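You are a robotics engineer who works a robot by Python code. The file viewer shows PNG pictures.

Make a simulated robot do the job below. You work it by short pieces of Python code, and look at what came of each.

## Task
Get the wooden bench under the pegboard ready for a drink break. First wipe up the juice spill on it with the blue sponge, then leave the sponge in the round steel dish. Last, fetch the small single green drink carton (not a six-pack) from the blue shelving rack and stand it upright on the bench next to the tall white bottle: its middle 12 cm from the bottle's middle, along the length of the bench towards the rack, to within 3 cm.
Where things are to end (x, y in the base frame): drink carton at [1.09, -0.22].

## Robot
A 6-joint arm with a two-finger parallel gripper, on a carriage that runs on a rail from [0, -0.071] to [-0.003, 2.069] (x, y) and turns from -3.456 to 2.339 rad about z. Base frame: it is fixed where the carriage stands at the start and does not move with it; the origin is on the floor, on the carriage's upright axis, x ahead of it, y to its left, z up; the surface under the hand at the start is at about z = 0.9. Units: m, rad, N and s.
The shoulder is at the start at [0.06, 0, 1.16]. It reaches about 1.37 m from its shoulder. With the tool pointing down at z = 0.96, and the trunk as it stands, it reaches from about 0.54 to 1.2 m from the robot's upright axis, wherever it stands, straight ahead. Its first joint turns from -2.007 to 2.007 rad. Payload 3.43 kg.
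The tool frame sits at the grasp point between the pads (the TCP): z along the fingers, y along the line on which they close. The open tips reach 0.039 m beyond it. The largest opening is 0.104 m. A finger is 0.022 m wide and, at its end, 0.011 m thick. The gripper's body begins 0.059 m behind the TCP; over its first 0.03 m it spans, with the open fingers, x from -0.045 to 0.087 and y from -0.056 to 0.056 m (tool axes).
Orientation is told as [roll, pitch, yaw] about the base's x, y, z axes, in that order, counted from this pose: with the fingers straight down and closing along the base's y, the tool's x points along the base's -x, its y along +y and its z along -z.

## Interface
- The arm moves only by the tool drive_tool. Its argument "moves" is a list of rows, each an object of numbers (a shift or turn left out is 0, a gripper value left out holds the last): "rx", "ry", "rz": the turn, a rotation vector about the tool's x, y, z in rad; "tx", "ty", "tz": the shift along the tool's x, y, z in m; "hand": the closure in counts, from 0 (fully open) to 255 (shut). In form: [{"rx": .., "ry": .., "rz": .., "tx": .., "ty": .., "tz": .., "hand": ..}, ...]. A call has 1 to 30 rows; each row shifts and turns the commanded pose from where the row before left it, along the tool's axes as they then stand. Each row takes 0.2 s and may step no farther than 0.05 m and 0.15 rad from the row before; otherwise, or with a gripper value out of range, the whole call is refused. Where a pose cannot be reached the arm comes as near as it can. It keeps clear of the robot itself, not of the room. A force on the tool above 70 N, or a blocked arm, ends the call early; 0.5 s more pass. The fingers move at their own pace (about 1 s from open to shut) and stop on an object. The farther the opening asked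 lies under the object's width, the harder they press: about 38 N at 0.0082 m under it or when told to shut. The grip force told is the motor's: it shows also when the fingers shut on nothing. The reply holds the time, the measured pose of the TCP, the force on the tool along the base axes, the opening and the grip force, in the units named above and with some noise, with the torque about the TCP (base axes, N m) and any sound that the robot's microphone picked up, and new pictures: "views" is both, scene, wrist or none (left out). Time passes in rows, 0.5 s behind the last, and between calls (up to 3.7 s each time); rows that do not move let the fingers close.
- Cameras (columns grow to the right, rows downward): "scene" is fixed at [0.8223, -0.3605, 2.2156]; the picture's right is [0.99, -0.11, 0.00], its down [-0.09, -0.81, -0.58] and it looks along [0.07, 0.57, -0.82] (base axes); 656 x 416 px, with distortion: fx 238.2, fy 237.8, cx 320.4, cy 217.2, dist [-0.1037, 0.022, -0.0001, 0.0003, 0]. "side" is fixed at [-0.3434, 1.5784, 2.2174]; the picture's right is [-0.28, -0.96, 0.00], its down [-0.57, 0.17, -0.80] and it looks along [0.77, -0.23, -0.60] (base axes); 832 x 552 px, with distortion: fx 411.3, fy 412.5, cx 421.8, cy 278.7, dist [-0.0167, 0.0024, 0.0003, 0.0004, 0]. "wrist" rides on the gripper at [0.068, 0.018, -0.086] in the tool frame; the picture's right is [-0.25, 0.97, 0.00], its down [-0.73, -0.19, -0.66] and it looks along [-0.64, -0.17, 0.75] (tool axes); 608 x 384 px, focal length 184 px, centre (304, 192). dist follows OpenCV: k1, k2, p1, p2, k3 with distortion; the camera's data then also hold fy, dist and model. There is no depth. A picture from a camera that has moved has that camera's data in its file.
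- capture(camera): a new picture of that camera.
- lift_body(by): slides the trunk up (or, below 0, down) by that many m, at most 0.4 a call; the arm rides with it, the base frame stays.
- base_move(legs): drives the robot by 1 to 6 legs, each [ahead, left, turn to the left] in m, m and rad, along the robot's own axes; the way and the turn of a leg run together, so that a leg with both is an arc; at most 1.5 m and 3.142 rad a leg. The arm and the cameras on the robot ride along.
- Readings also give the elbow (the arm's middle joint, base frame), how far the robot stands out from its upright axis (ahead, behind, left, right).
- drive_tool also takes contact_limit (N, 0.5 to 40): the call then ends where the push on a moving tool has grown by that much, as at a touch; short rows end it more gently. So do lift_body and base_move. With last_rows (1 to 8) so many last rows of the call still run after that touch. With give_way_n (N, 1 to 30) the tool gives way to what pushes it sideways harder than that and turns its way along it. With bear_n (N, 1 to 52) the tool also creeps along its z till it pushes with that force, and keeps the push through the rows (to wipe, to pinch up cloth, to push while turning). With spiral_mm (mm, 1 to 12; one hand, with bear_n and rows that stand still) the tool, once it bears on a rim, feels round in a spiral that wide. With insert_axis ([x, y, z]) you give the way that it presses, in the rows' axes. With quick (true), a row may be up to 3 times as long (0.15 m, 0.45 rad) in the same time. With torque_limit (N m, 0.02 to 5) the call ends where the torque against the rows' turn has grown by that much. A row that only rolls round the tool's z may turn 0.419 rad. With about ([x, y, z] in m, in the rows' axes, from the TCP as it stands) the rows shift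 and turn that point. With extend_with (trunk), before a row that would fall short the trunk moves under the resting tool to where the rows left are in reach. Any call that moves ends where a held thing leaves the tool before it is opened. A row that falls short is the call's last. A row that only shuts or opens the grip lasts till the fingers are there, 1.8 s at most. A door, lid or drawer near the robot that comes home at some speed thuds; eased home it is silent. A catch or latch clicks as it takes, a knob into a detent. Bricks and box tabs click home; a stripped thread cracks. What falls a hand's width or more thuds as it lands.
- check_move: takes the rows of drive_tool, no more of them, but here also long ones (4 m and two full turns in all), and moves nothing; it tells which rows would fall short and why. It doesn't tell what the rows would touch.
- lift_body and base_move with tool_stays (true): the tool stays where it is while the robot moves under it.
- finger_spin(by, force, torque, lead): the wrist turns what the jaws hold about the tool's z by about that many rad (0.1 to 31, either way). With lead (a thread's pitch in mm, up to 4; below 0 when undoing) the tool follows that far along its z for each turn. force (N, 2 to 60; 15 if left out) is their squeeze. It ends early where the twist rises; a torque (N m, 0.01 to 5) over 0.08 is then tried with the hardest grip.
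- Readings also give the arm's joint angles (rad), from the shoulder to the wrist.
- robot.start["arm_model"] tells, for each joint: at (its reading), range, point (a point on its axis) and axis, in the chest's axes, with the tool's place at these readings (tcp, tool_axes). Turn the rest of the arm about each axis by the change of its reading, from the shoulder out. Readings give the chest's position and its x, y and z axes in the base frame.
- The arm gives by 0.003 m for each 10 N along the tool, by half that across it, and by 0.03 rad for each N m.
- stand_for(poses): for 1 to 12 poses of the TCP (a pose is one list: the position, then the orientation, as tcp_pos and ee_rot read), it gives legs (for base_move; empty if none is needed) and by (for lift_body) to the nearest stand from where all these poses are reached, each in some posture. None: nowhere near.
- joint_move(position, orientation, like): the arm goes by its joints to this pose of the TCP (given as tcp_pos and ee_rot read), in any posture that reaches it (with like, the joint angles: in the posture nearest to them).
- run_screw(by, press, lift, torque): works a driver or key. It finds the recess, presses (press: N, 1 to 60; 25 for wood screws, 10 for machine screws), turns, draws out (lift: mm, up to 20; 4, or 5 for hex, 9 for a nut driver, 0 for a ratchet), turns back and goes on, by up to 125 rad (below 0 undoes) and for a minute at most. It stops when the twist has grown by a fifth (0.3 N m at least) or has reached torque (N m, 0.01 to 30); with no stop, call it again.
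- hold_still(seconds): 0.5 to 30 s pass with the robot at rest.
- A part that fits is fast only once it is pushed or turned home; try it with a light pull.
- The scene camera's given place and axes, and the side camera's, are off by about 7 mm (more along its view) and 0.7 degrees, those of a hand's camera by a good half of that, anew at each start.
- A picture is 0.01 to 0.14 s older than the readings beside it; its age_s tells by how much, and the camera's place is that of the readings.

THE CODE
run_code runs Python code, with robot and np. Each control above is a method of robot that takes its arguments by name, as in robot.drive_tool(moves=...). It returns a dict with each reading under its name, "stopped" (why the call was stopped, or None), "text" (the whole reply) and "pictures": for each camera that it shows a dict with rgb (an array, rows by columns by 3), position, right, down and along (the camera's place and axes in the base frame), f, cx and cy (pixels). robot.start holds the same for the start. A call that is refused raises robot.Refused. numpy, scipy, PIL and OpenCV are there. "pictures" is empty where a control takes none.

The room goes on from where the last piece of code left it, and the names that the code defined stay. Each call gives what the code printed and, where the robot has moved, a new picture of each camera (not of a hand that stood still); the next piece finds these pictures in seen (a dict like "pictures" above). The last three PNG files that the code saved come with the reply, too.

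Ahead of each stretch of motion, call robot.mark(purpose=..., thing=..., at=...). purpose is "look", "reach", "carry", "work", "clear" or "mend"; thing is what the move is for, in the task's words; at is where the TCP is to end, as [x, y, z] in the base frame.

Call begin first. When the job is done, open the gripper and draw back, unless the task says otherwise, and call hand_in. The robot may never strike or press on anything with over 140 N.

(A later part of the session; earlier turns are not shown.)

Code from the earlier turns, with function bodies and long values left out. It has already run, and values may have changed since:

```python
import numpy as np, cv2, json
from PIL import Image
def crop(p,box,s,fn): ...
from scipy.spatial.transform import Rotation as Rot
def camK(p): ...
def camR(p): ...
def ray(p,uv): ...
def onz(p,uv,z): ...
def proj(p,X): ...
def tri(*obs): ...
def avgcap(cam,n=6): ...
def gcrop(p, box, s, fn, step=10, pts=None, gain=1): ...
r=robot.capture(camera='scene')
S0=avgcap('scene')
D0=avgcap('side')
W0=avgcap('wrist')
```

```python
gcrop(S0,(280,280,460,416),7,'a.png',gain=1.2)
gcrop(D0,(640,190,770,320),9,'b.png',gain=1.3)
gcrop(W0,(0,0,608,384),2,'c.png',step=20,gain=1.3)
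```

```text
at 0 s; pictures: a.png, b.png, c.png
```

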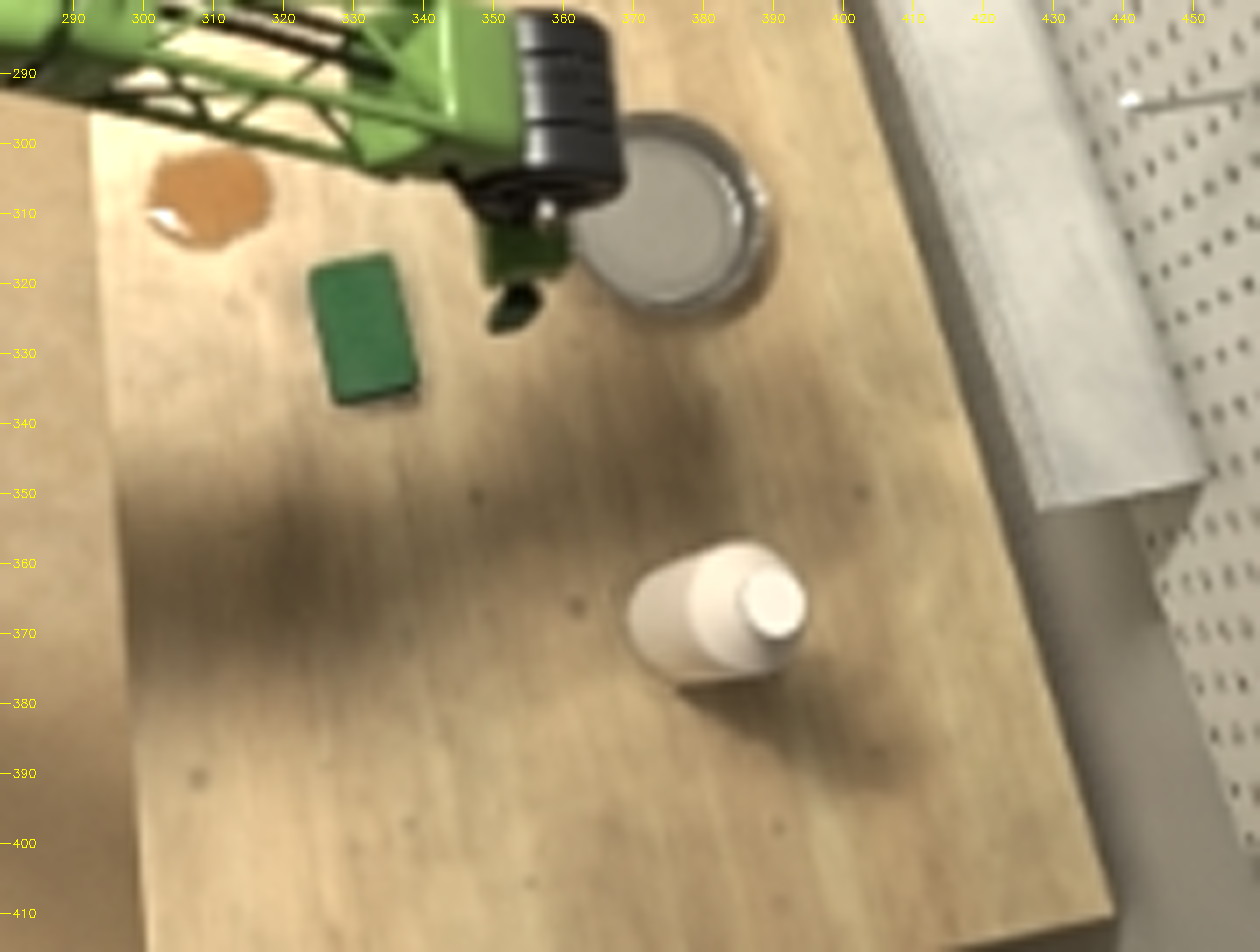

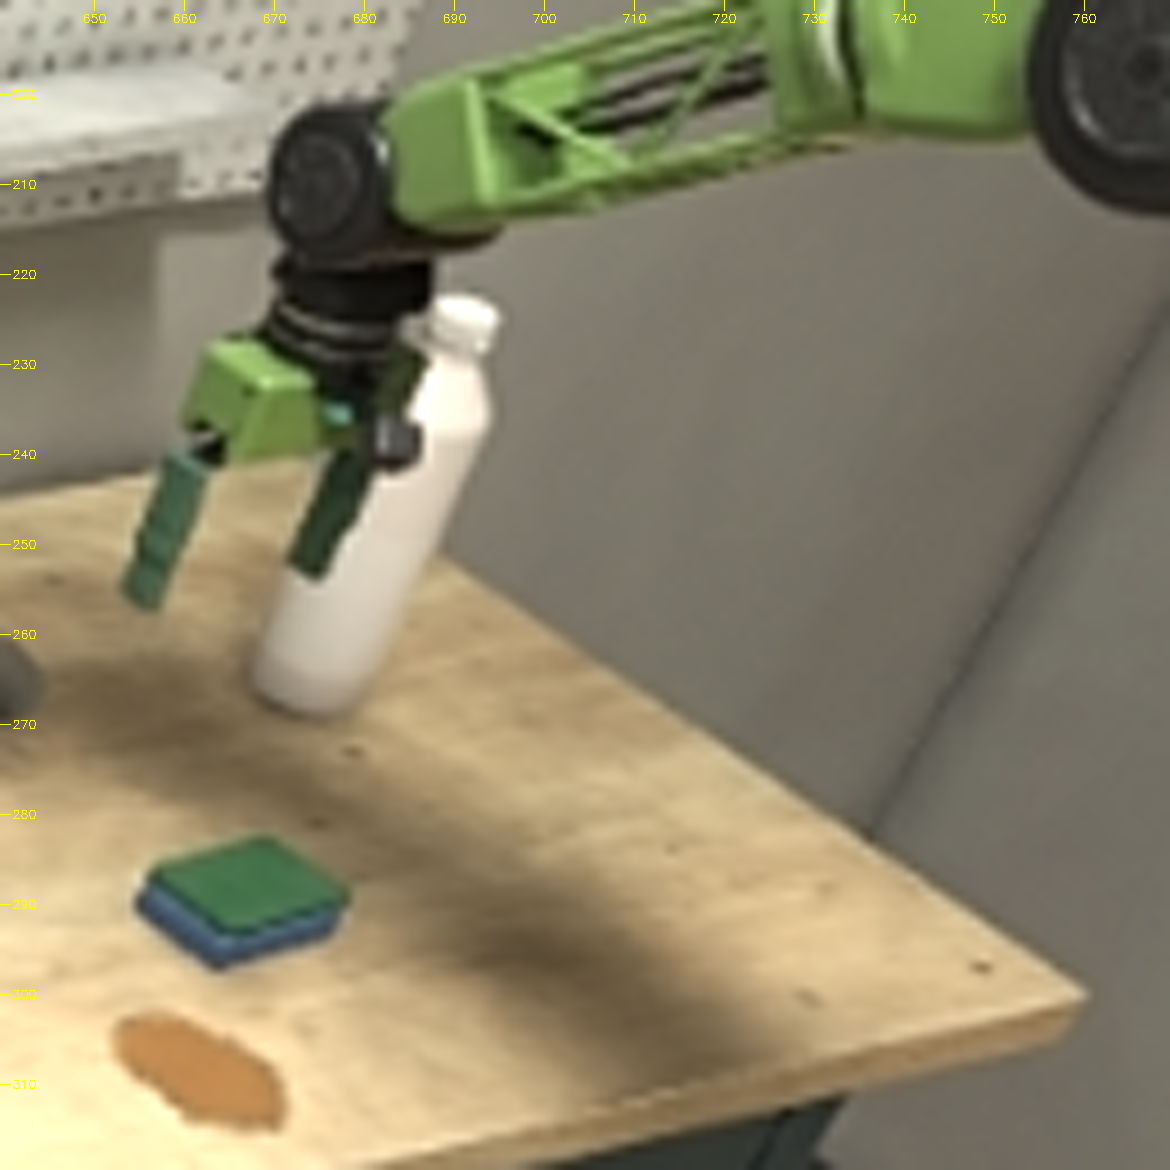

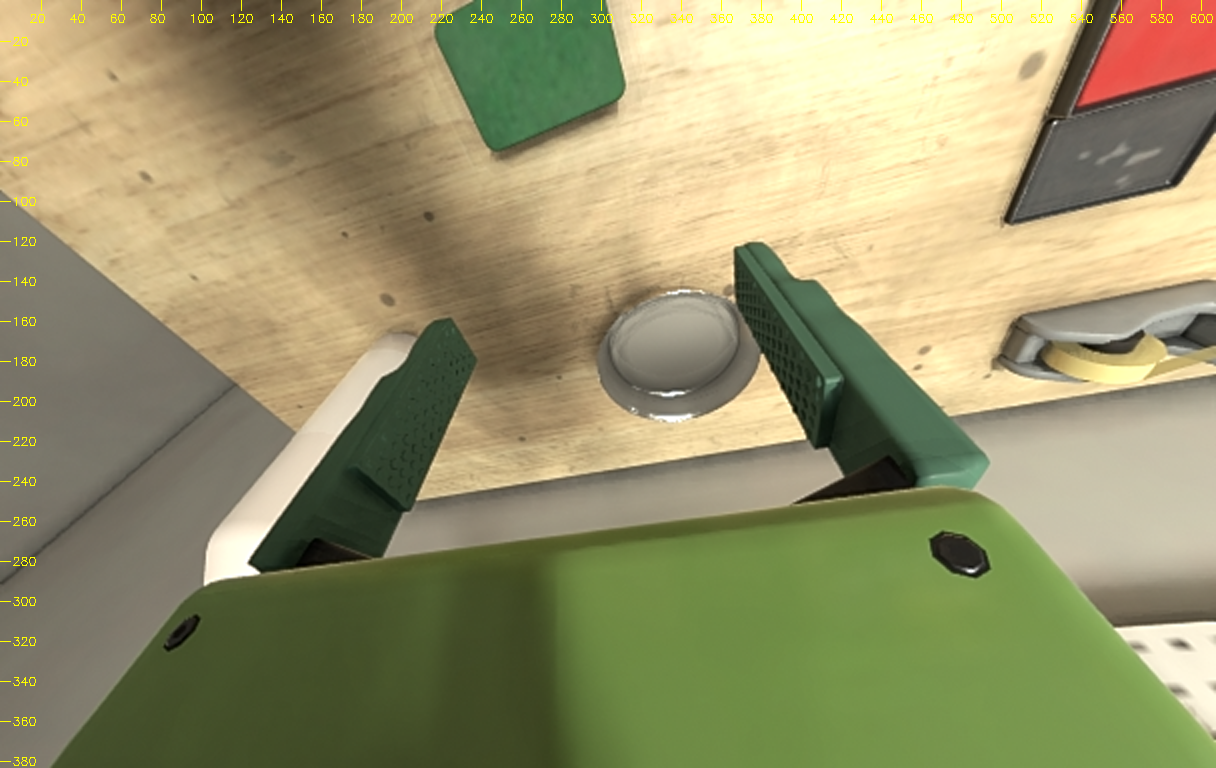

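```python
from scipy.optimize import least_squares
R0=np.diag([-1.,1,-1])
def Rtool(rpy): return Rot.from_euler('xyz',rpy).as_matrix()@R0
def adj(p,c):
    q=dict(p); R=camR(p); q['position']=np.array(p['position'])+R@c[:3]
    R2=R@Rot.from_rotvec(c[3:6]).as_matrix(); q['right'],q['down'],q['along']=R2.T; return q
PTS={ # name:(onbench, scene, side, wrist)
'kA':(1,(347.5,350.5),(674.75,280.9),(213.7,107.7)),'kB':(1,(362,366.2),(678.7,273.1),(192.9,149.0)),
'sp--':(0,(327.3,337.5),(678.9,289.1),(215.1,11.9)),'sp+-':(0,(339.5,334.5),(668.8,282),(245.1,77.1)),'sp++':(0,(335.3,315.3),(655.6,286.4),(313.5,47.1)),
'sp-+':(0,(323.5,317.8),(665.2,293.25),None),
'bff':(1,(283.9,141.4),(377.1,389.1),None),'bfb':(1,(352,136.6),(353.3,295.1),None),
'sL':(0,(293.6,142.5),(394.1,358.9),None),'sR':(0,(295,156.9),(437.9,349.5),None),'k3':(1,(310,168.9),(450.9,336.1),None),
'p1':(1,(301.3,244.8),(595.5,324.7),None),'p2':(1,(313.5,243.9),(586.7,314.5),None),'p3':(1,(315.9,262.1),(608.9,309.7),None),'p4':(1,(302.9,263.3),(618.3,319.5),None),
'k4':(1,(337.4,271),None,(515.3,32.1)),'k5':(1,(375.6,266.6),(580.9,268.1),(461.9,174.7)),'k6':(1,(379.5,266.1),(578.7,265.7),(458.5,183.1)),
'l1':(0,(354.1,265.3),(590.5,280.7),(503.9,111.5)),'l2':(0,(350.8,249.1),(573.9,284.3),(587.5,92.1)),'teal':(0,(306.9,216.6),(556.1,319.1),None),
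'k7':(1,(307.8,390.5),(729.3,300.3),None),'k8':(1,(402.5,349.8),(645.5,254),None),'cap':(0,(390.2,365.4),(691.2,223.7),None),
'rtf':(0,(295.9,45.9),(288.8,219.2),None),'rtb':(0,(354.9,43.5),(286.2,167.8),None),'spill':(1,(309.3,307.5),(661.7,308.7),None)}
names=list(PTS)
X0=np.array([tri(*[(c,u) for c,u in zip((S0,D0,W0),PTS[n][1:]) if u])[0] for n in names])
T0=np.array([.9838,-.0996,1.126])
def res(x,pr=False):
    cs=[adj(S0,x[0:6]),adj(D0,x[6:12]),adj(W0,x[12:18])]; zb=x[18]; t1,t2,fx,fy,fz=x[19:24]; X=x[24:].reshape(-1,3); r=[]
    for i,(s,a) in enumerate([(.005,.008),(.005,.008),(.003,.005)]):
        r+=list(x[6*i:6*i+3]/np.array([s,s,s*1.5]))+list(x[6*i+3:6*i+6]/a)
    for n,Xi in zip(names,X):
        e=[]
        for c,u,s in zip(cs,PTS[n][1:],(.4,.4,.8)):
            if u: e+=list((proj(c,Xi)[0]-u)/s)
        if PTS[n][0]: e.append((Xi[2]-zb)/.0005)
        r+=e
        if pr: print(n,Xi,np.round(e,1))
    ax=np.array([.1078,.9942,0]); e=[]
    e+=list((proj(cs[1],T0+[0,.058,-.039])[0]-(655.3,255.9))/.7)+list((proj(cs[1],T0+[0,-.058,-.039])[0]-(673.7,252.8))/.7)
    e+=list((proj(cs[0],T0+[0,-.058,-.039])[0]-(351,325))/1.2)
    e+=list((proj(cs[1],np.array([.5965,-.0572,1.592])+t1*ax)[0]-(766.7,197.1))/.7)+list((proj(cs[1],np.array([.9837,-.0996,1.3405])+t2*ax)[0]-(675.3,209.8))/.7)
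    e+=list((proj(cs[2],T0+[-fx,fy,-fz])[0]-(366.7,123))/1.2)+list((proj(cs[2],T0+[-fx,-fy,-fz])[0]-(225,158.5))/1.2)+list((proj(cs[2],T0+[fx,-fy,-fz])[0]-(237.9,179.3))/1.2)
    e+=[(fx-.011)/.001,(fy-.052)/.001,(fz-.039)/.001]
    Xr=X[names.index('rtf')]; e+=list((proj(cs[1],[Xr[0],Xr[1],0])[0]-(343.8,478.2))/1.)
    Xc=X[names.index('cap')]; e+=list((Xc[:2]-(1.09,-.34))/.005)
    if pr: print(np.round(e,1))
    return np.array(r+e)
x0=np.r_[np.zeros(18),.875,.08,.05,.011,.052,.039,X0.ravel()]
sol=least_squares(res,x0,loss='soft_l1',x_scale=0.01); x=sol.x; res(x,True); print(x[:24].round(4))
cS,cD,cW=x[0:6],x[6:12],x[12:18]
```

```text
kA [ 0.9706 -0.2387  0.8985] [ 0.3  0.   0.2  0.3  0.1 -0.1  0.1]
kB [ 1.0259 -0.3172  0.8984] [-0.5  0.1  0.2 -0.4  0.2  0.2 -0.1]
sp-- [ 0.8779 -0.1667  0.9266] [-0.3 -1.5  0.2  0.6 -0.3  0.3]
sp+- [ 0.9424 -0.1624  0.9268] [ 1.  -0.6  0.7  0.5 -0.  -0.1]
sp++ [ 0.9346 -0.0681  0.9256] [ 0.4  0.4 -0.5 -0.4 -0.1 -0.3]
sp-+ [ 0.8711 -0.0727  0.9271] [-0.2  0.2 -0.2 -0.1]
bff [0.7116 1.4505 0.8985] [-0.3  0.7 -0.2 -0.1  0. ]
bfb [1.3301 1.4504 0.8984] [-0.3 -0.1  0.  -0.2 -0.1]
sL [0.8005 1.3579 0.9506] [ 0.3 -0.4  0.1  0.2]
sR [0.8018 1.168  0.9495] [ 0.3 -0.3  0.1  0.1]
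k3 [0.9109 1.0685 0.8984] [ 0.  -0.5  0.2 -0.  -0.1]
p1 [0.792  0.3874 0.8985] [ 0.3 -0.1  0.1  0.3  0. ]
p2 [0.8675 0.3845 0.8985] [-0.1  0.  -0.  -0.  -0. ]
p3 [0.8681 0.2579 0.8985] [-0.3  0.4 -0.3 -0.1  0. ]
p4 [0.7922 0.2601 0.8985] [0.5 0.  0.1 0.6 0.1]
k4 [0.9868 0.1858 0.8984] [-0.1  0.4  0.2  0.1 -0. ]
k5 [1.217  0.1849 0.8985] [ 0.1  0.  -0.1  0.1 -0.1 -0.1  0.1]
k6 [1.2403 0.1844 0.8985] [-0.1  0.3 -0.4  0.4 -0.1  0.2  0.1]
l1 [1.0916 0.2089 0.9043] [ 0.4 -0.6  0.5  0.5 -0.   0.1]
l2 [1.0898 0.3149 0.9064] [-0.5  0.2 -0.3 -0.5 -0.1 -0.1]
teal [0.8452 0.5744 0.9351] [ 0.2 -0.2  0.1  0.1]
k7 [ 0.7584 -0.3859  0.8985] [-0.2  0.2 -0.3 -0.1  0. ]
k8 [ 1.2419 -0.2748  0.8984] [-0.3  0.  -0.  -0.9 -0.1]
cap [ 1.0928 -0.3374  1.1694] [ 0.  -0.   0.3  0.1]
rtf [0.8847 1.6577 1.596 ] [-0.   0.2 -0.  -0.1]
rtb [1.3284 1.6549 1.5974] [-0.   0.1 -0.  -0.1]
spill [ 0.8028 -0.0032  0.8984] [-0.5 -0.1  0.  -0.8 -0.1]
[-0.5  0.2 -0.2 -0.3  0.3  0.7 -0.  -0.7  0.   0.1  0.1  0.   0.1 -0.5
  0.3  0.  -0.5  0.5 -0.3  0.   0.   0.6  0.5]
[ 0.0006 -0.0019  0.0132  0.0118  0.0024  0.0064 -0.0007 -0.0013 -0.005
  0.003   0.0007 -0.0045  0.0059 -0.0023  0.0043  0.0001  0.0015 -0.0005
  0.8985  0.0641  0.042   0.0105  0.0525  0.0387]
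at 0 s; pictures: none, as the robot has not moved
```

```python
S=adj(S0,cS);D=adj(D0,cD);W=adj(W0,cW); ZB=.8985
def ortho(p,xr,yr,z,res_=.001):
    xs=np.arange(xr[1],xr[0],-res_); ys=np.arange(yr[1],yr[0],-res_)  # up = +x, left = +y
    Y,X=np.meshgrid(ys,xs); uv=proj(p,np.c_[X.ravel(),Y.ravel(),np.full(X.size,z)]).reshape(*X.shape,2).astype(np.float32)
    im=cv2.remap(p['rgb'].astype(np.float32),uv[...,0],uv[...,1],cv2.INTER_CUBIC)
    im=np.ascontiguousarray(np.clip(im,0,255).astype(np.uint8))
    for v in np.arange(np.ceil(xr[0]/.05)*.05,xr[1],.05):
        r=int(round((xr[1]-v)/res_)); cv2.line(im,(0,r),(8,r),(255,255,0),1); cv2.putText(im,'%.2f'%v,(10,r+4),0,.4,(255,255,0),1)
    for v in np.arange(np.ceil(yr[0]/.05)*.05,yr[1],.05):
        c=int(round((yr[1]-v)/res_)); cv2.line(im,(c,0),(c,8),(255,255,0),1); cv2.putText(im,'%.2f'%v,(c-15,20),0,.4,(255,255,0),1)
    return im
Image.fromarray(np.hstack([ortho(c,(.68,1.0),(-.2,.2),ZB,.0006) for c in (S,D)])).save('a.png')
# dish rim from wrist + scene + side
rimW=[(298,181),(305,194+3),(335,210),(362,202),(380,176.5),(341,144.5),(312,155.5)]
rimS=[(373,295.3),(383,299),(389,311),(384.5,322),(376,325),(365,320)]
rimD=[(615.3,261.5),(622,255.2),(633,256),(644,265),(636,270),(624,268.3)]
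def rr(x): return [np.hypot(*(onz(c,u,x[2])[:2]-x[:2]))-x[3] for c,L in((W,rimW),(S,rimS),(D,rimD)) for u in L]
s=least_squares(rr,[1.14,-.07,.93,.07]); print('dish',s.x,s.fun)
# rack
def onx(p,uv,x):
    o,d=ray(p,uv); return o+d*(x-o[0])/d[0]
for n,u in [('shelf2 front top R',(304.5,335.5)),('shelf2 front top L',(29.5,387.5)),('shelf2 front bot L',(35,394.5)),('top front top R',(278.5,220.8)),('top front top L',(0,256)),('top front bot L',(0,270)),('top bot R',(280.5,231.5))]:
    print(n,onx(D,u,.887))
print('far foot',onz(D,(146.5,531),0))
print('shelf2 side beam',tri((S,(345.5,105.2)),(D,(306,272))))
```

```text
dish [ 1.1403 -0.0677  0.9395  0.0757] [-0.0008 -0.0045 -0.0025 -0.0018 -0.      0.002   0.001  -0.0007 -0.001
 -0.0005  0.0019  0.0025  0.0007  0.0025  0.0003  0.0053 -0.0023 -0.0044
  0.0023]
shelf2 front top R [0.887  1.6902 1.0923]
shelf2 front top L [0.887  2.6139 1.0932]
shelf2 front bot L [0.887  2.6154 1.0562]
top front top R [0.887  1.6897 1.5938]
top front top L [0.887  2.4399 1.5979]
top front bot L [0.887  2.4621 1.5547]
top bot R [0.887  1.691  1.5552]
far foot [0.8847 2.6438 0.    ]
shelf2 side beam (array([1.2969, 1.6552, 1.1003]), [0.0055, 0.0055])
at 0 s; pictures: a.png
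```

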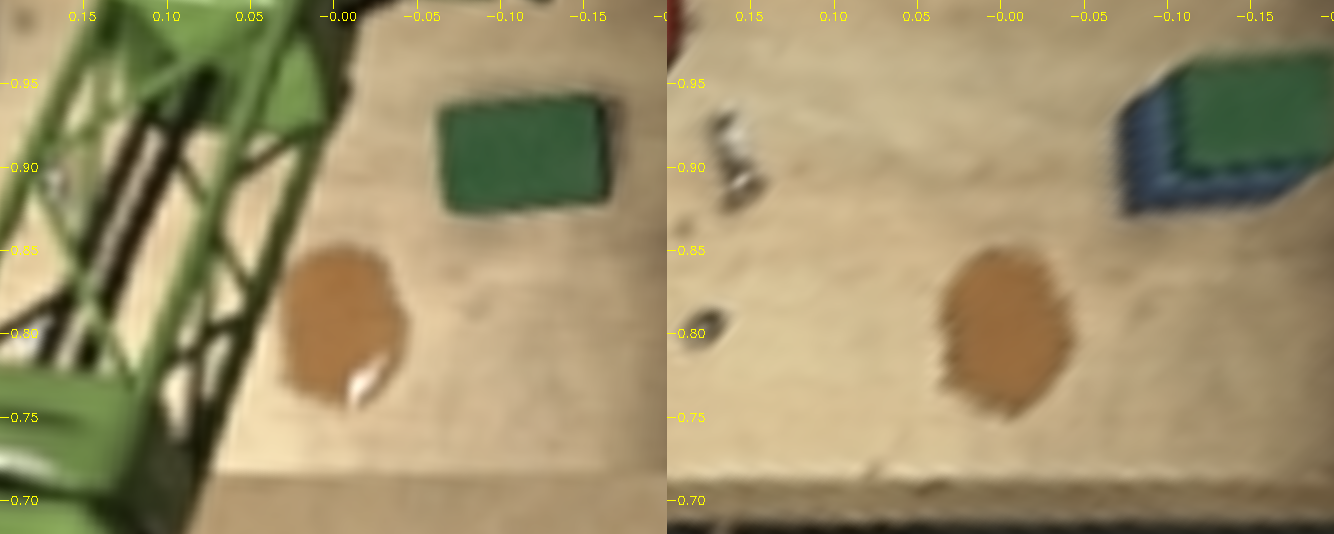

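```python
from scipy.spatial.transform import Slerp
CMD={'p':np.array([.9838,-.0996,1.126]),'R':Rtool([0,0,0]),'h':0}
def Ry(deg,pitch=0): return Rtool([0,np.radians(pitch),np.radians(deg)])
def plan(wps,v=.04,w=.13,blend=.03,ease=2.5,start=None):
    """wps: list of (pos,R,hand). smooth path, rounded corners, eased ends -> list of poses"""
    c=start or CMD
    Pw=[c['p']];Rw=[c['R']];Hw=[c['h']]
    for p,R,h in wps: Pw.append(np.array(p,float)); Rw.append(Rw[-1] if R is None else R); Hw.append(Hw[-1] if h is None else h)
    Pw=np.array(Pw); rot=Rot.from_matrix(np.array(Rw))
    L=[max(np.linalg.norm(Pw[i+1]-Pw[i])/v,(rot[i].inv()*rot[i+1]).magnitude()/w,1e-3) for i in range(len(Pw)-1)]
    s=np.r_[0,np.cumsum(L)]; T=s[-1]; sl=Slerp(s,rot)
    e=min(ease,T); n=int(np.ceil(T+e)); tt=np.linspace(0,n,n*20+1)
    vel=np.minimum(1,np.minimum(tt,n-tt)/max(e,1e-6)); ss=np.r_[0,np.cumsum((vel[1:]+vel[:-1])/2)]; ss=ss/ss[-1]*T
    out=[]; b=blend/v
    for si in ss[20::20]:
        bb=min(b,si,T-si); q=np.clip(si+np.linspace(-bb,bb,11),0,T)
        p=np.array([np.interp(q,s,Pw[:,k]).mean() for k in range(3)])
        out.append((p,sl(q).mean().as_matrix(),float(np.interp(si,s,Hw))))
    return out
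def torows(poses,start=None):
    c=start or CMD; p,R=c['p'],c['R']; rows=[]
    for p2,R2,h in poses:
        t=R.T@(p2-p); r=Rot.from_matrix(R.T@R2).as_rotvec()
        rows.append(dict(tx=float(t[0]),ty=float(t[1]),tz=float(t[2]),rx=float(r[0]),ry=float(r[1]),rz=float(r[2]),hand=int(round(h)))); p,R=p2,R2
    return rows
def show(r):
    global last; last=r
    print(r['text'])
def sync(r):
    CMD['p']=np.array(r['tcp_pos']); CMD['R']=Rtool(r['ee_rot'])
def run(poses,**k):
    r=robot.drive_tool(moves=torows(poses),**k); show(r)
    CMD['h']=int(round(poses[-1][2]))
    if r['stopped'] or 'bear_n' in k: sync(r)
    else: CMD['p'],CMD['R']=poses[-1][0].copy(),poses[-1][1].copy()
    print('cmd',CMD['p'],'err',np.array(r['tcp_pos'])-CMD['p']); return r
SP=np.array([.9065,-.1175]); YS=-85.6
ps=plan([((*SP,1.005),Ry(YS),30)])
print(len(ps),robot.check_move(moves=torows(ps))['text'])
robot.mark(purpose='reach',thing='blue sponge',at=[*map(float,SP),0.947])
r=run(ps)
```

```text
14 every row is in reach
clock: 3.3
tcp_pos: [0.9051, -0.1178, 1.0055]
ee_rot: [0.002, -0.001, -1.499]
ft_force: [-0.4, 0.1, 0.3]
moment: [-0.01, 0.0, 0.0]
width: 0.092
finger_force: 0.0
joint angles: [0.138, 0.864, 0.0, 1.676, -0.002, 0.602, 1.361]
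elbow: [0.6097, -0.0785, 1.5742]
joints allow a turn about the tool's z of: [1.571, -4.363]
trunk travel left (down, up): [-0.775, 0.215]
robot x, y, heading: [-0.0004, 0.0039, -0.0]
stands out: [0.97, 0.29, 2.299, 0.301]
chest position: [0.0003, 0.0008, 1.1594]
chest axes: [[1.0, 0.0, 0.0], [0.0, 1.0, 0.0], [0.0, 0.0, 1.0]]
cmd [ 0.9065 -0.1175  1.005 ] err [-0.0014 -0.0003  0.0005]
at 3 s; pictures: scene, wrist, side
```

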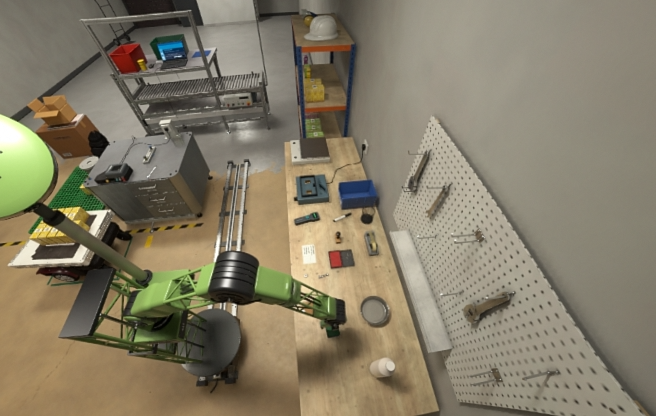

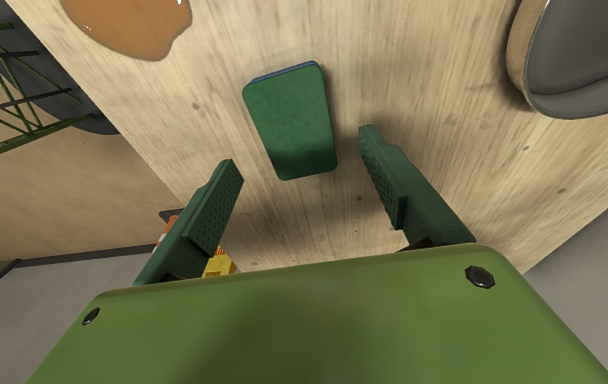

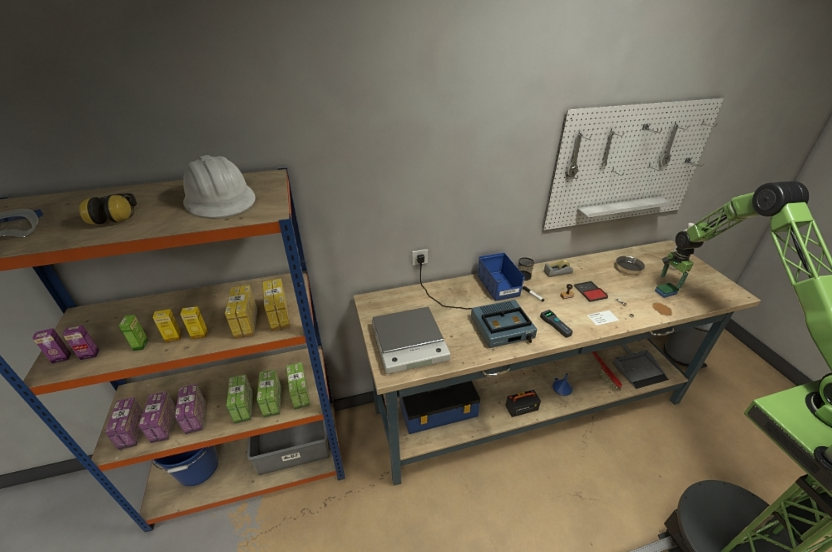

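```python
W1=adj(avgcap('wrist',4),cW); S1=adj(avgcap('scene',4),cS)
Rt=Rtool(last['ee_rot']); Tp=np.array(last['tcp_pos'])
fp=[Tp+Rt@np.array([sx*.0105,sy*(.046+.0005),.0387]) for sx in(1,-1) for sy in(1,-1)]
gcrop(W1,(200,40,400,220),6,'a.png',pts=proj(W1,fp),gain=1.3)
Image.fromarray(ortho(W1,(.84,.98),(-.19,-.04),.9265,.0002)).save('b.png')
Image.fromarray(np.hstack([ortho(c,(1.03,1.25),(-.18,.04),.935,.0004) for c in (W1,W,S1)])).save('c.png')
```

```text
at 3 s; pictures: a.png, b.png, c.png
```

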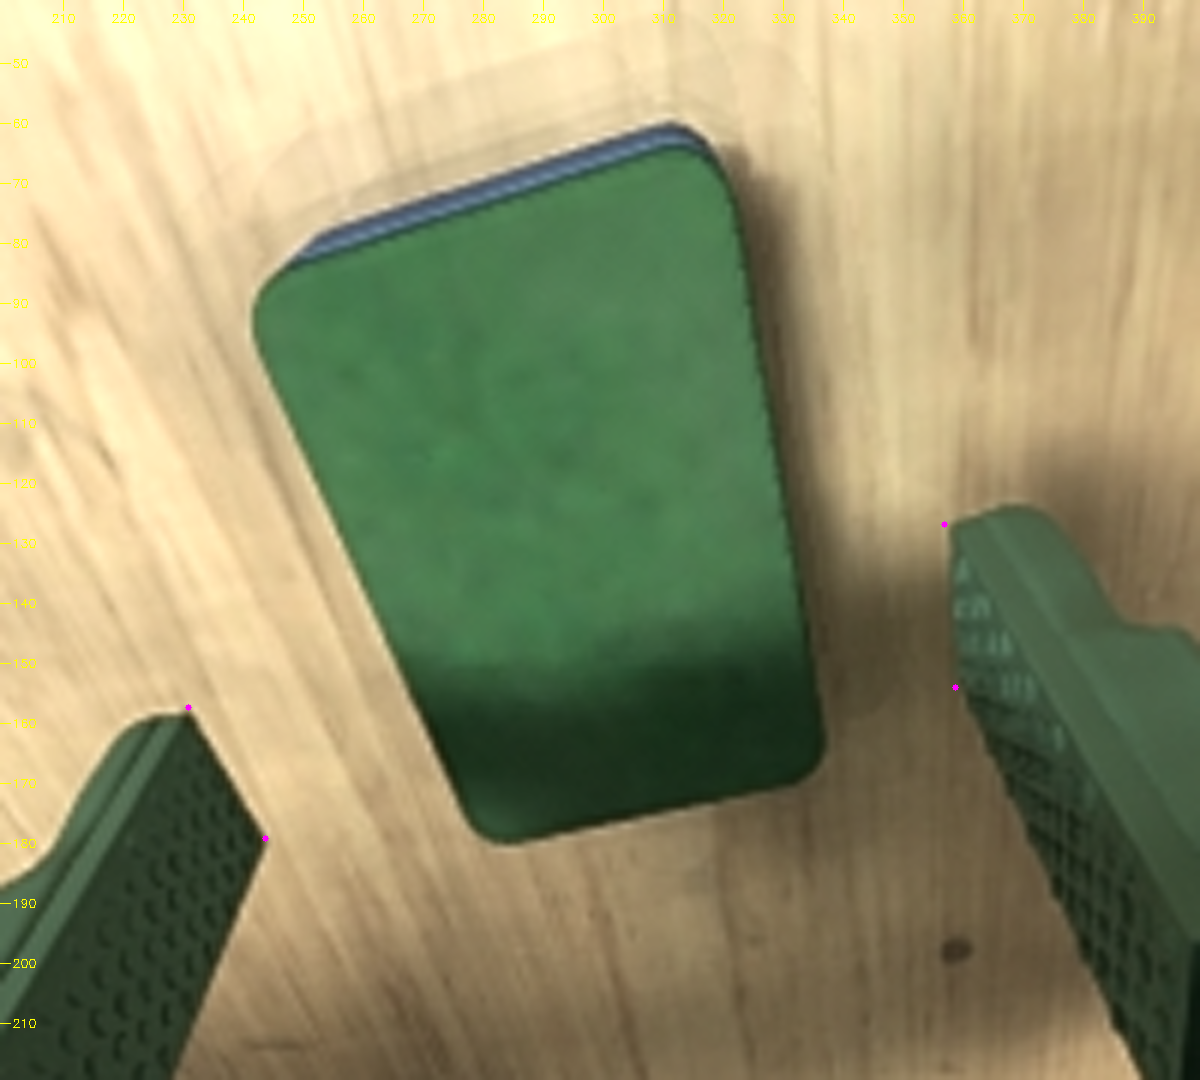

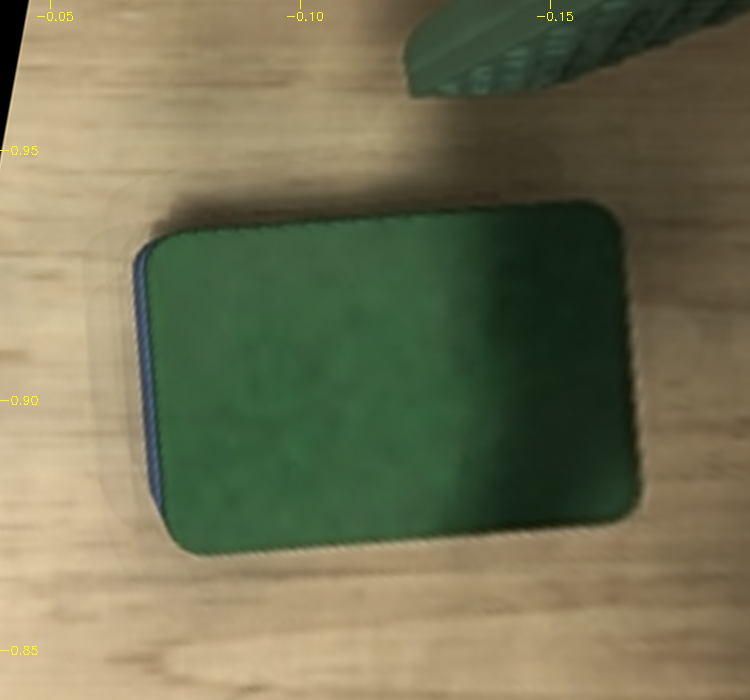

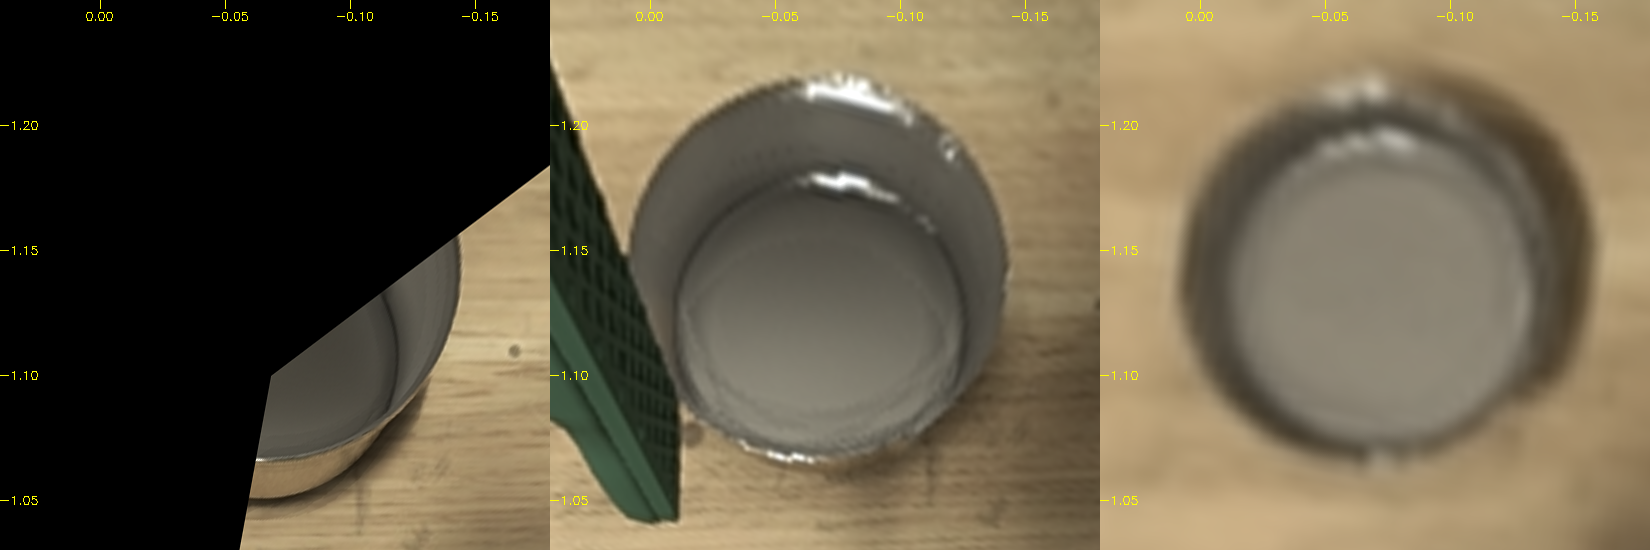

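```python
SP=np.array([.905,-.1185]); ZG=.9455
robot.mark(purpose='reach',thing='blue sponge',at=[*map(float,SP),ZG])
ps=plan([((*SP,ZG),Ry(YS),45)],v=.025,ease=2)
ps+= [(ps[-1][0],ps[-1][1],122)]
r=run(ps)
```

```text
clock: 5.7
tcp_pos: [0.9039, -0.1189, 0.9464]
ee_rot: [0.0, 0.0, -1.499]
ft_force: [0.0, -1.0, -0.5]
moment: [0.03, 0.01, 0.01]
width: 0.0542
finger_force: 4.5
joint angles: [0.14, 0.93, 0.0, 1.682, -0.002, 0.531, 1.36]
elbow: [0.6338, -0.0788, 1.5357]
joints allow a turn about the tool's z of: [1.571, -4.363]
trunk travel left (down, up): [-0.775, 0.215]
robot x, y, heading: [-0.0004, 0.0039, -0.0]
stands out: [0.969, 0.29, 2.299, 0.301]
chest position: [0.0003, 0.0008, 1.1594]
chest axes: [[1.0, 0.0, 0.0], [0.0, 1.0, 0.0], [0.0, 0.0, 1.0]]
cmd [ 0.905  -0.1185  0.9455] err [-0.0011 -0.0004  0.0009]
at 6 s; pictures: scene, wrist, side
```

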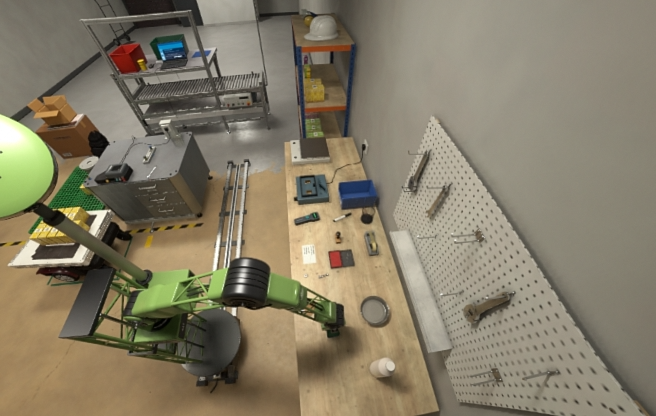

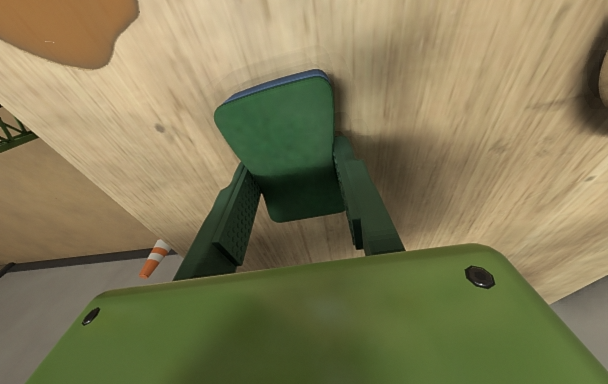

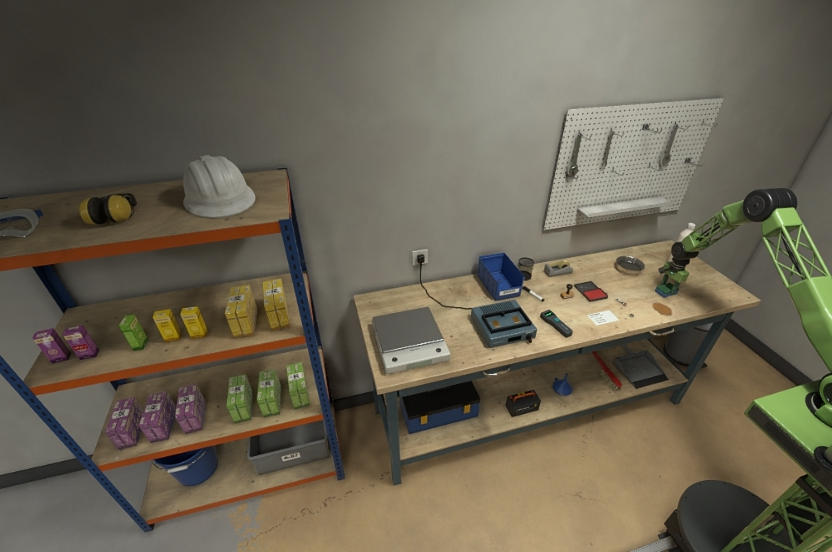

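```python
r=run([(CMD['p'],CMD['R'],160)])
if r['finger_force']>7:
    robot.mark(purpose='carry',thing='blue sponge',at=[.752,-.0045,.952])
    ps=plan([((*SP,.985),None,None),((.752,-.0045,.985),Ry(-90),None),((.752,-.0045,.952),None,None)],v=.035,blend=.025,ease=2)
    r=run(ps)
```

```text
clock: 6.2
tcp_pos: [0.9038, -0.1189, 0.9466]
ee_rot: [0.0, -0.001, -1.499]
ft_force: [-0.2, 0.1, 0.7]
mean force: [-0.15, 0.22, 0.4]
moment: [-0.05, -0.01, 0.0]
width: 0.0391
finger_force: 7.5
joint angles: [0.14, 0.93, 0.0, 1.682, -0.002, 0.531, 1.36]
elbow: [0.6338, -0.0788, 1.5357]
joints allow a turn about the tool's z of: [1.571, -4.363]
trunk travel left (down, up): [-0.775, 0.215]
robot x, y, heading: [-0.0004, 0.0039, -0.0]
stands out: [0.969, 0.29, 2.299, 0.301]
chest position: [0.0003, 0.0008, 1.1594]
chest axes: [[1.0, 0.0, 0.0], [0.0, 1.0, 0.0], [0.0, 0.0, 1.0]]
cmd [ 0.905  -0.1185  0.9455] err [-0.0012 -0.0004  0.0011]
clock: 8.8
tcp_pos: [0.7521, -0.0046, 0.9514]
ee_rot: [-0.002, -0.003, -1.567]
ft_force: [0.9, -0.5, -0.9]
moment: [0.0, 0.03, -0.04]
width: 0.0399
finger_force: 7.4
joint angles: [0.007, 0.813, 0.0, 2.077, -0.012, 0.253, 1.569]
elbow: [0.5962, -0.0059, 1.6009]
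joints allow a turn about the tool's z of: [1.396, -4.538]
trunk travel left (down, up): [-0.775, 0.215]
robot x, y, heading: [-0.0004, 0.0039, -0.0]
stands out: [0.808, 0.289, 2.299, 0.301]
chest position: [0.0006, 0.0008, 1.1594]
chest axes: [[1.0, 0.0, -0.0003], [0.0, 1.0, 0.0], [0.0003, 0.0, 1.0]]
cmd [ 0.752  -0.0045  0.952 ] err [ 0.0001 -0.0001 -0.0006]
at 9 s; pictures: scene, wrist, side
```

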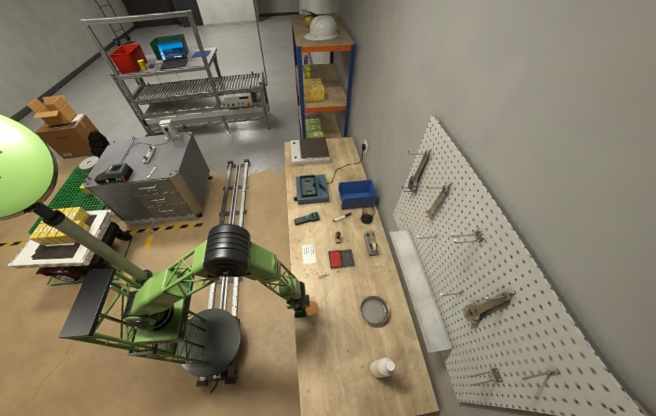

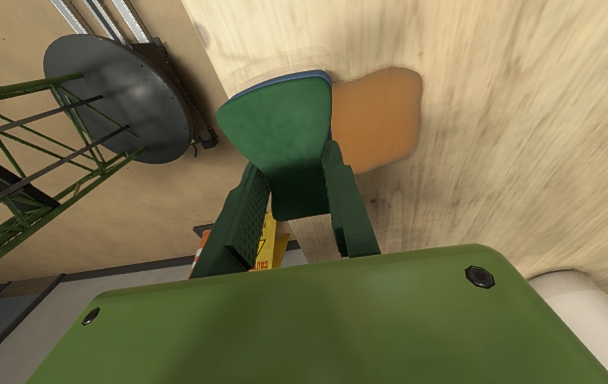

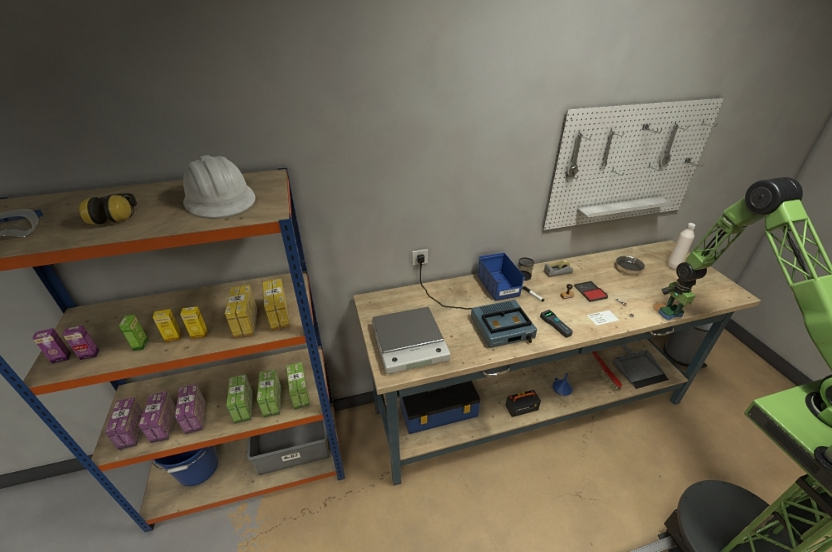

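```python
robot.mark(purpose='work',thing='juice spill',at=[.875,-.0045,.943])
p=CMD['p'].copy();R=CMD['R']
ps=[(p-[0,0,.003],R,160)]+[(p-[0,0,.005],R,160)]*4
r=run(ps,bear_n=5)
```

```text
clock: 10.1
tcp_pos: [0.7525, -0.0053, 0.944]
ee_rot: [-0.002, -0.003, -1.567]
ft_force: [-0.3, 0.3, 2.2]
mean force: [-0.06, -0.12, 2.48]
moment: [0.05, -0.02, -0.01]
width: 0.0399
finger_force: 7.2
joint angles: [0.007, 0.826, 0.0, 2.077, -0.012, 0.243, 1.571]
elbow: [0.599, -0.005, 1.5915]
joints allow a turn about the tool's z of: [1.396, -4.538]
trunk travel left (down, up): [-0.775, 0.215]
robot x, y, heading: [-0.0004, 0.0039, -0.0]
stands out: [0.808, 0.29, 2.299, 0.301]
chest position: [0.0002, 0.0008, 1.1594]
chest axes: [[1.0, 0.0, 0.0001], [0.0, 1.0, 0.0], [-0.0001, 0.0, 1.0]]
cmd [ 0.7525 -0.0053  0.944 ] err [0. 0. 0.]
at 10 s; pictures: scene, wrist, side
```

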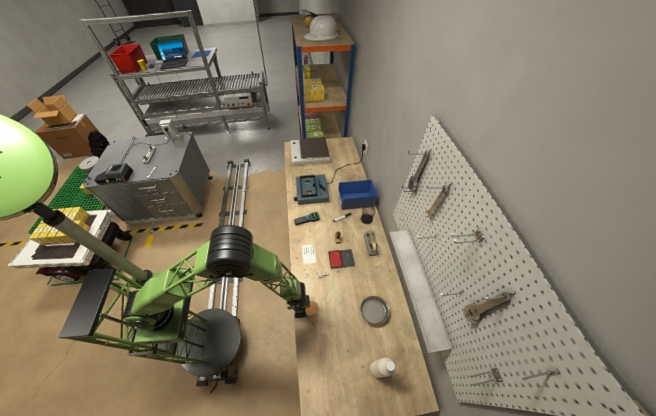

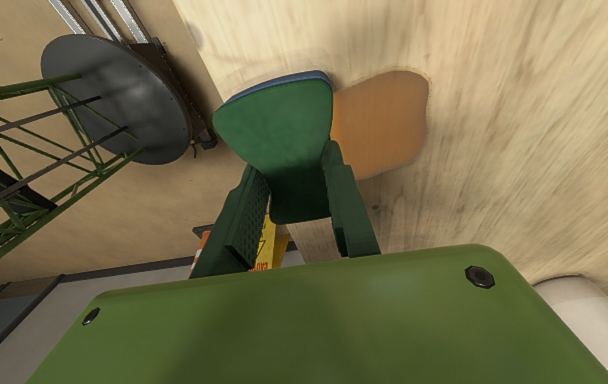

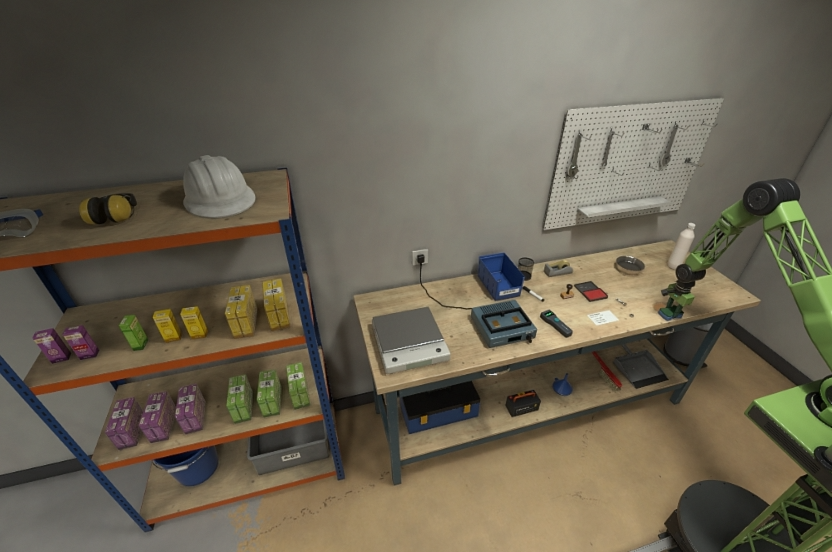

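```python
ps=plan([((.888,-.0045,CMD['p'][2]),None,None)],v=.009,ease=2); print(len(ps))
r=run(ps,bear_n=5)
W2=adj(avgcap('wrist',3),cW); S2=adj(avgcap('scene',4),cS); D2=adj(avgcap('side',4),cD)
Image.fromarray(np.hstack([ortho(c,(.68,.98),(-.13,.13),ZB,.0005) for c in (W2,S2,D2)])).save('a.png')
```

```text
18
clock: 14.1
tcp_pos: [0.8876, -0.0057, 0.94]
ee_rot: [-0.007, -0.004, -1.562]
ft_force: [-3.0, 0.3, 3.9]
moment: [0.02, 0.12, -0.02]
width: 0.0399
finger_force: 6.9
joint angles: [0.005, 0.918, 0.0, 1.747, -0.007, 0.483, 1.564]
elbow: [0.6351, -0.0048, 1.5389]
joints allow a turn about the tool's z of: [1.396, -4.538]
trunk travel left (down, up): [-0.775, 0.215]
robot x, y, heading: [-0.0004, 0.0039, -0.0]
stands out: [0.946, 0.29, 2.299, 0.301]
chest position: [0.0001, 0.0008, 1.1594]
chest axes: [[1.0, 0.0, 0.0002], [0.0, 1.0, 0.0], [-0.0002, 0.0, 1.0]]
cmd [ 0.8876 -0.0057  0.94  ] err [0. 0. 0.]
at 14 s; pictures: scene, wrist, side, a.png
```

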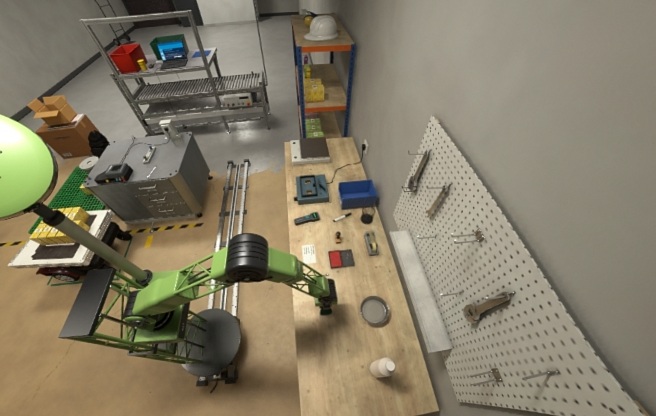

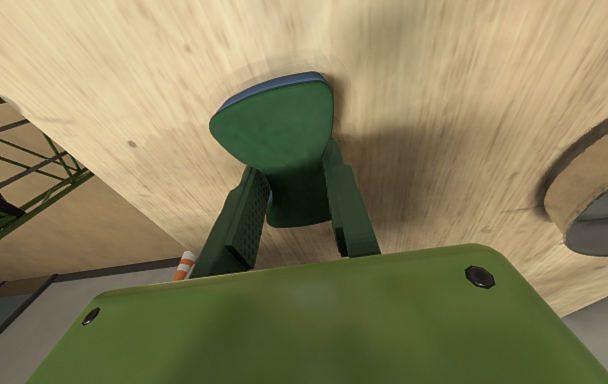

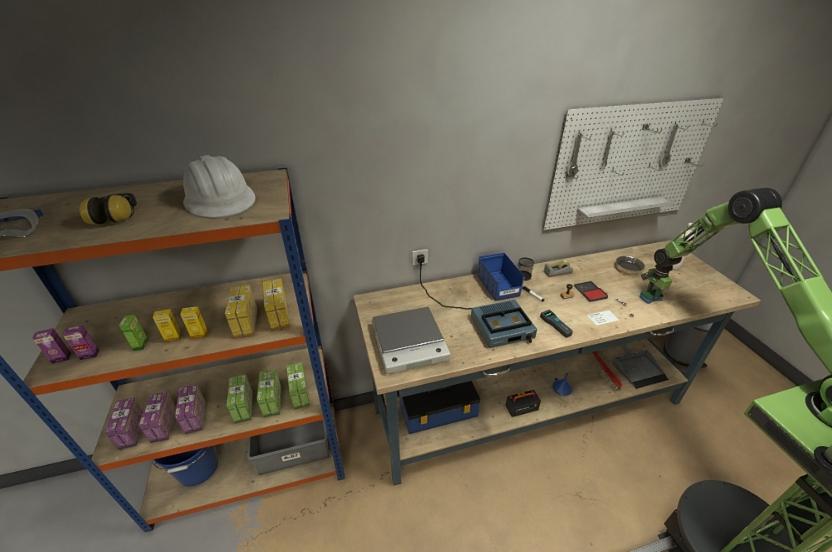

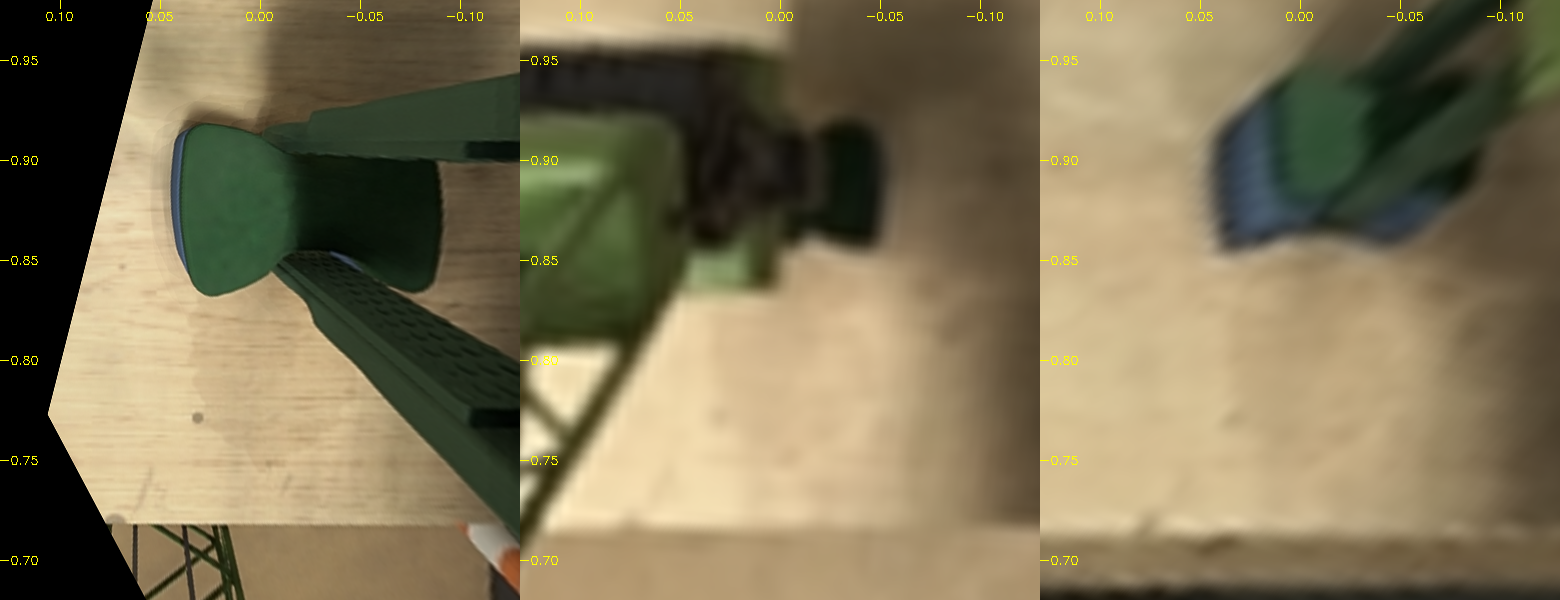

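```python
robot.mark(purpose='work',thing='juice spill',at=[.888,-.005,.941])
z=CMD['p'][2]
ps=plan([((.750,-.005,z),None,None)],v=.012,ease=2)
ps+=plan([((.888,-.005,z),None,None)],v=.012,ease=2,start=dict(p=ps[-1][0],R=ps[-1][1],h=160)); print(len(ps))
r=run(ps,bear_n=4)
W3=adj(avgcap('wrist',4),cW); S3=adj(avgcap('scene',4),cS); D3=adj(avgcap('side',4),cD)
def enh(im): return np.clip((im.astype(float)-[200,180,140])*3+128,0,255).astype(np.uint8)
Image.fromarray(np.vstack([np.hstack([enh(ortho(c,(.70,.92),(-.11,.11),ZB,.0005)) for c in L]) for L in((W2,S2,D2),(W3,S3,D3))])).save('a.png')
```

```text
28
clock: 20.0
tcp_pos: [0.8863, -0.0041, 0.9416]
ee_rot: [-0.008, -0.004, -1.565]
ft_force: [-1.8, 0.2, 4.1]
moment: [-0.03, 0.14, 0.03]
width: 0.0399
finger_force: 7.4
joint angles: [0.003, 0.916, 0.0, 1.747, -0.007, 0.485, 1.567]
elbow: [0.6351, 0.0, 1.5434]
joints allow a turn about the tool's z of: [1.396, -4.538]
trunk travel left (down, up): [-0.775, 0.215]
robot x, y, heading: [-0.0004, 0.0039, -0.0]
stands out: [0.946, 0.29, 2.299, 0.301]
chest position: [0.0001, 0.0008, 1.1594]
chest axes: [[1.0, 0.0, 0.0002], [0.0, 1.0, 0.0], [-0.0002, 0.0, 1.0]]
cmd [ 0.8863 -0.0041  0.9416] err [0. 0. 0.]
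at 20 s; pictures: scene, wrist, side, a.png
```

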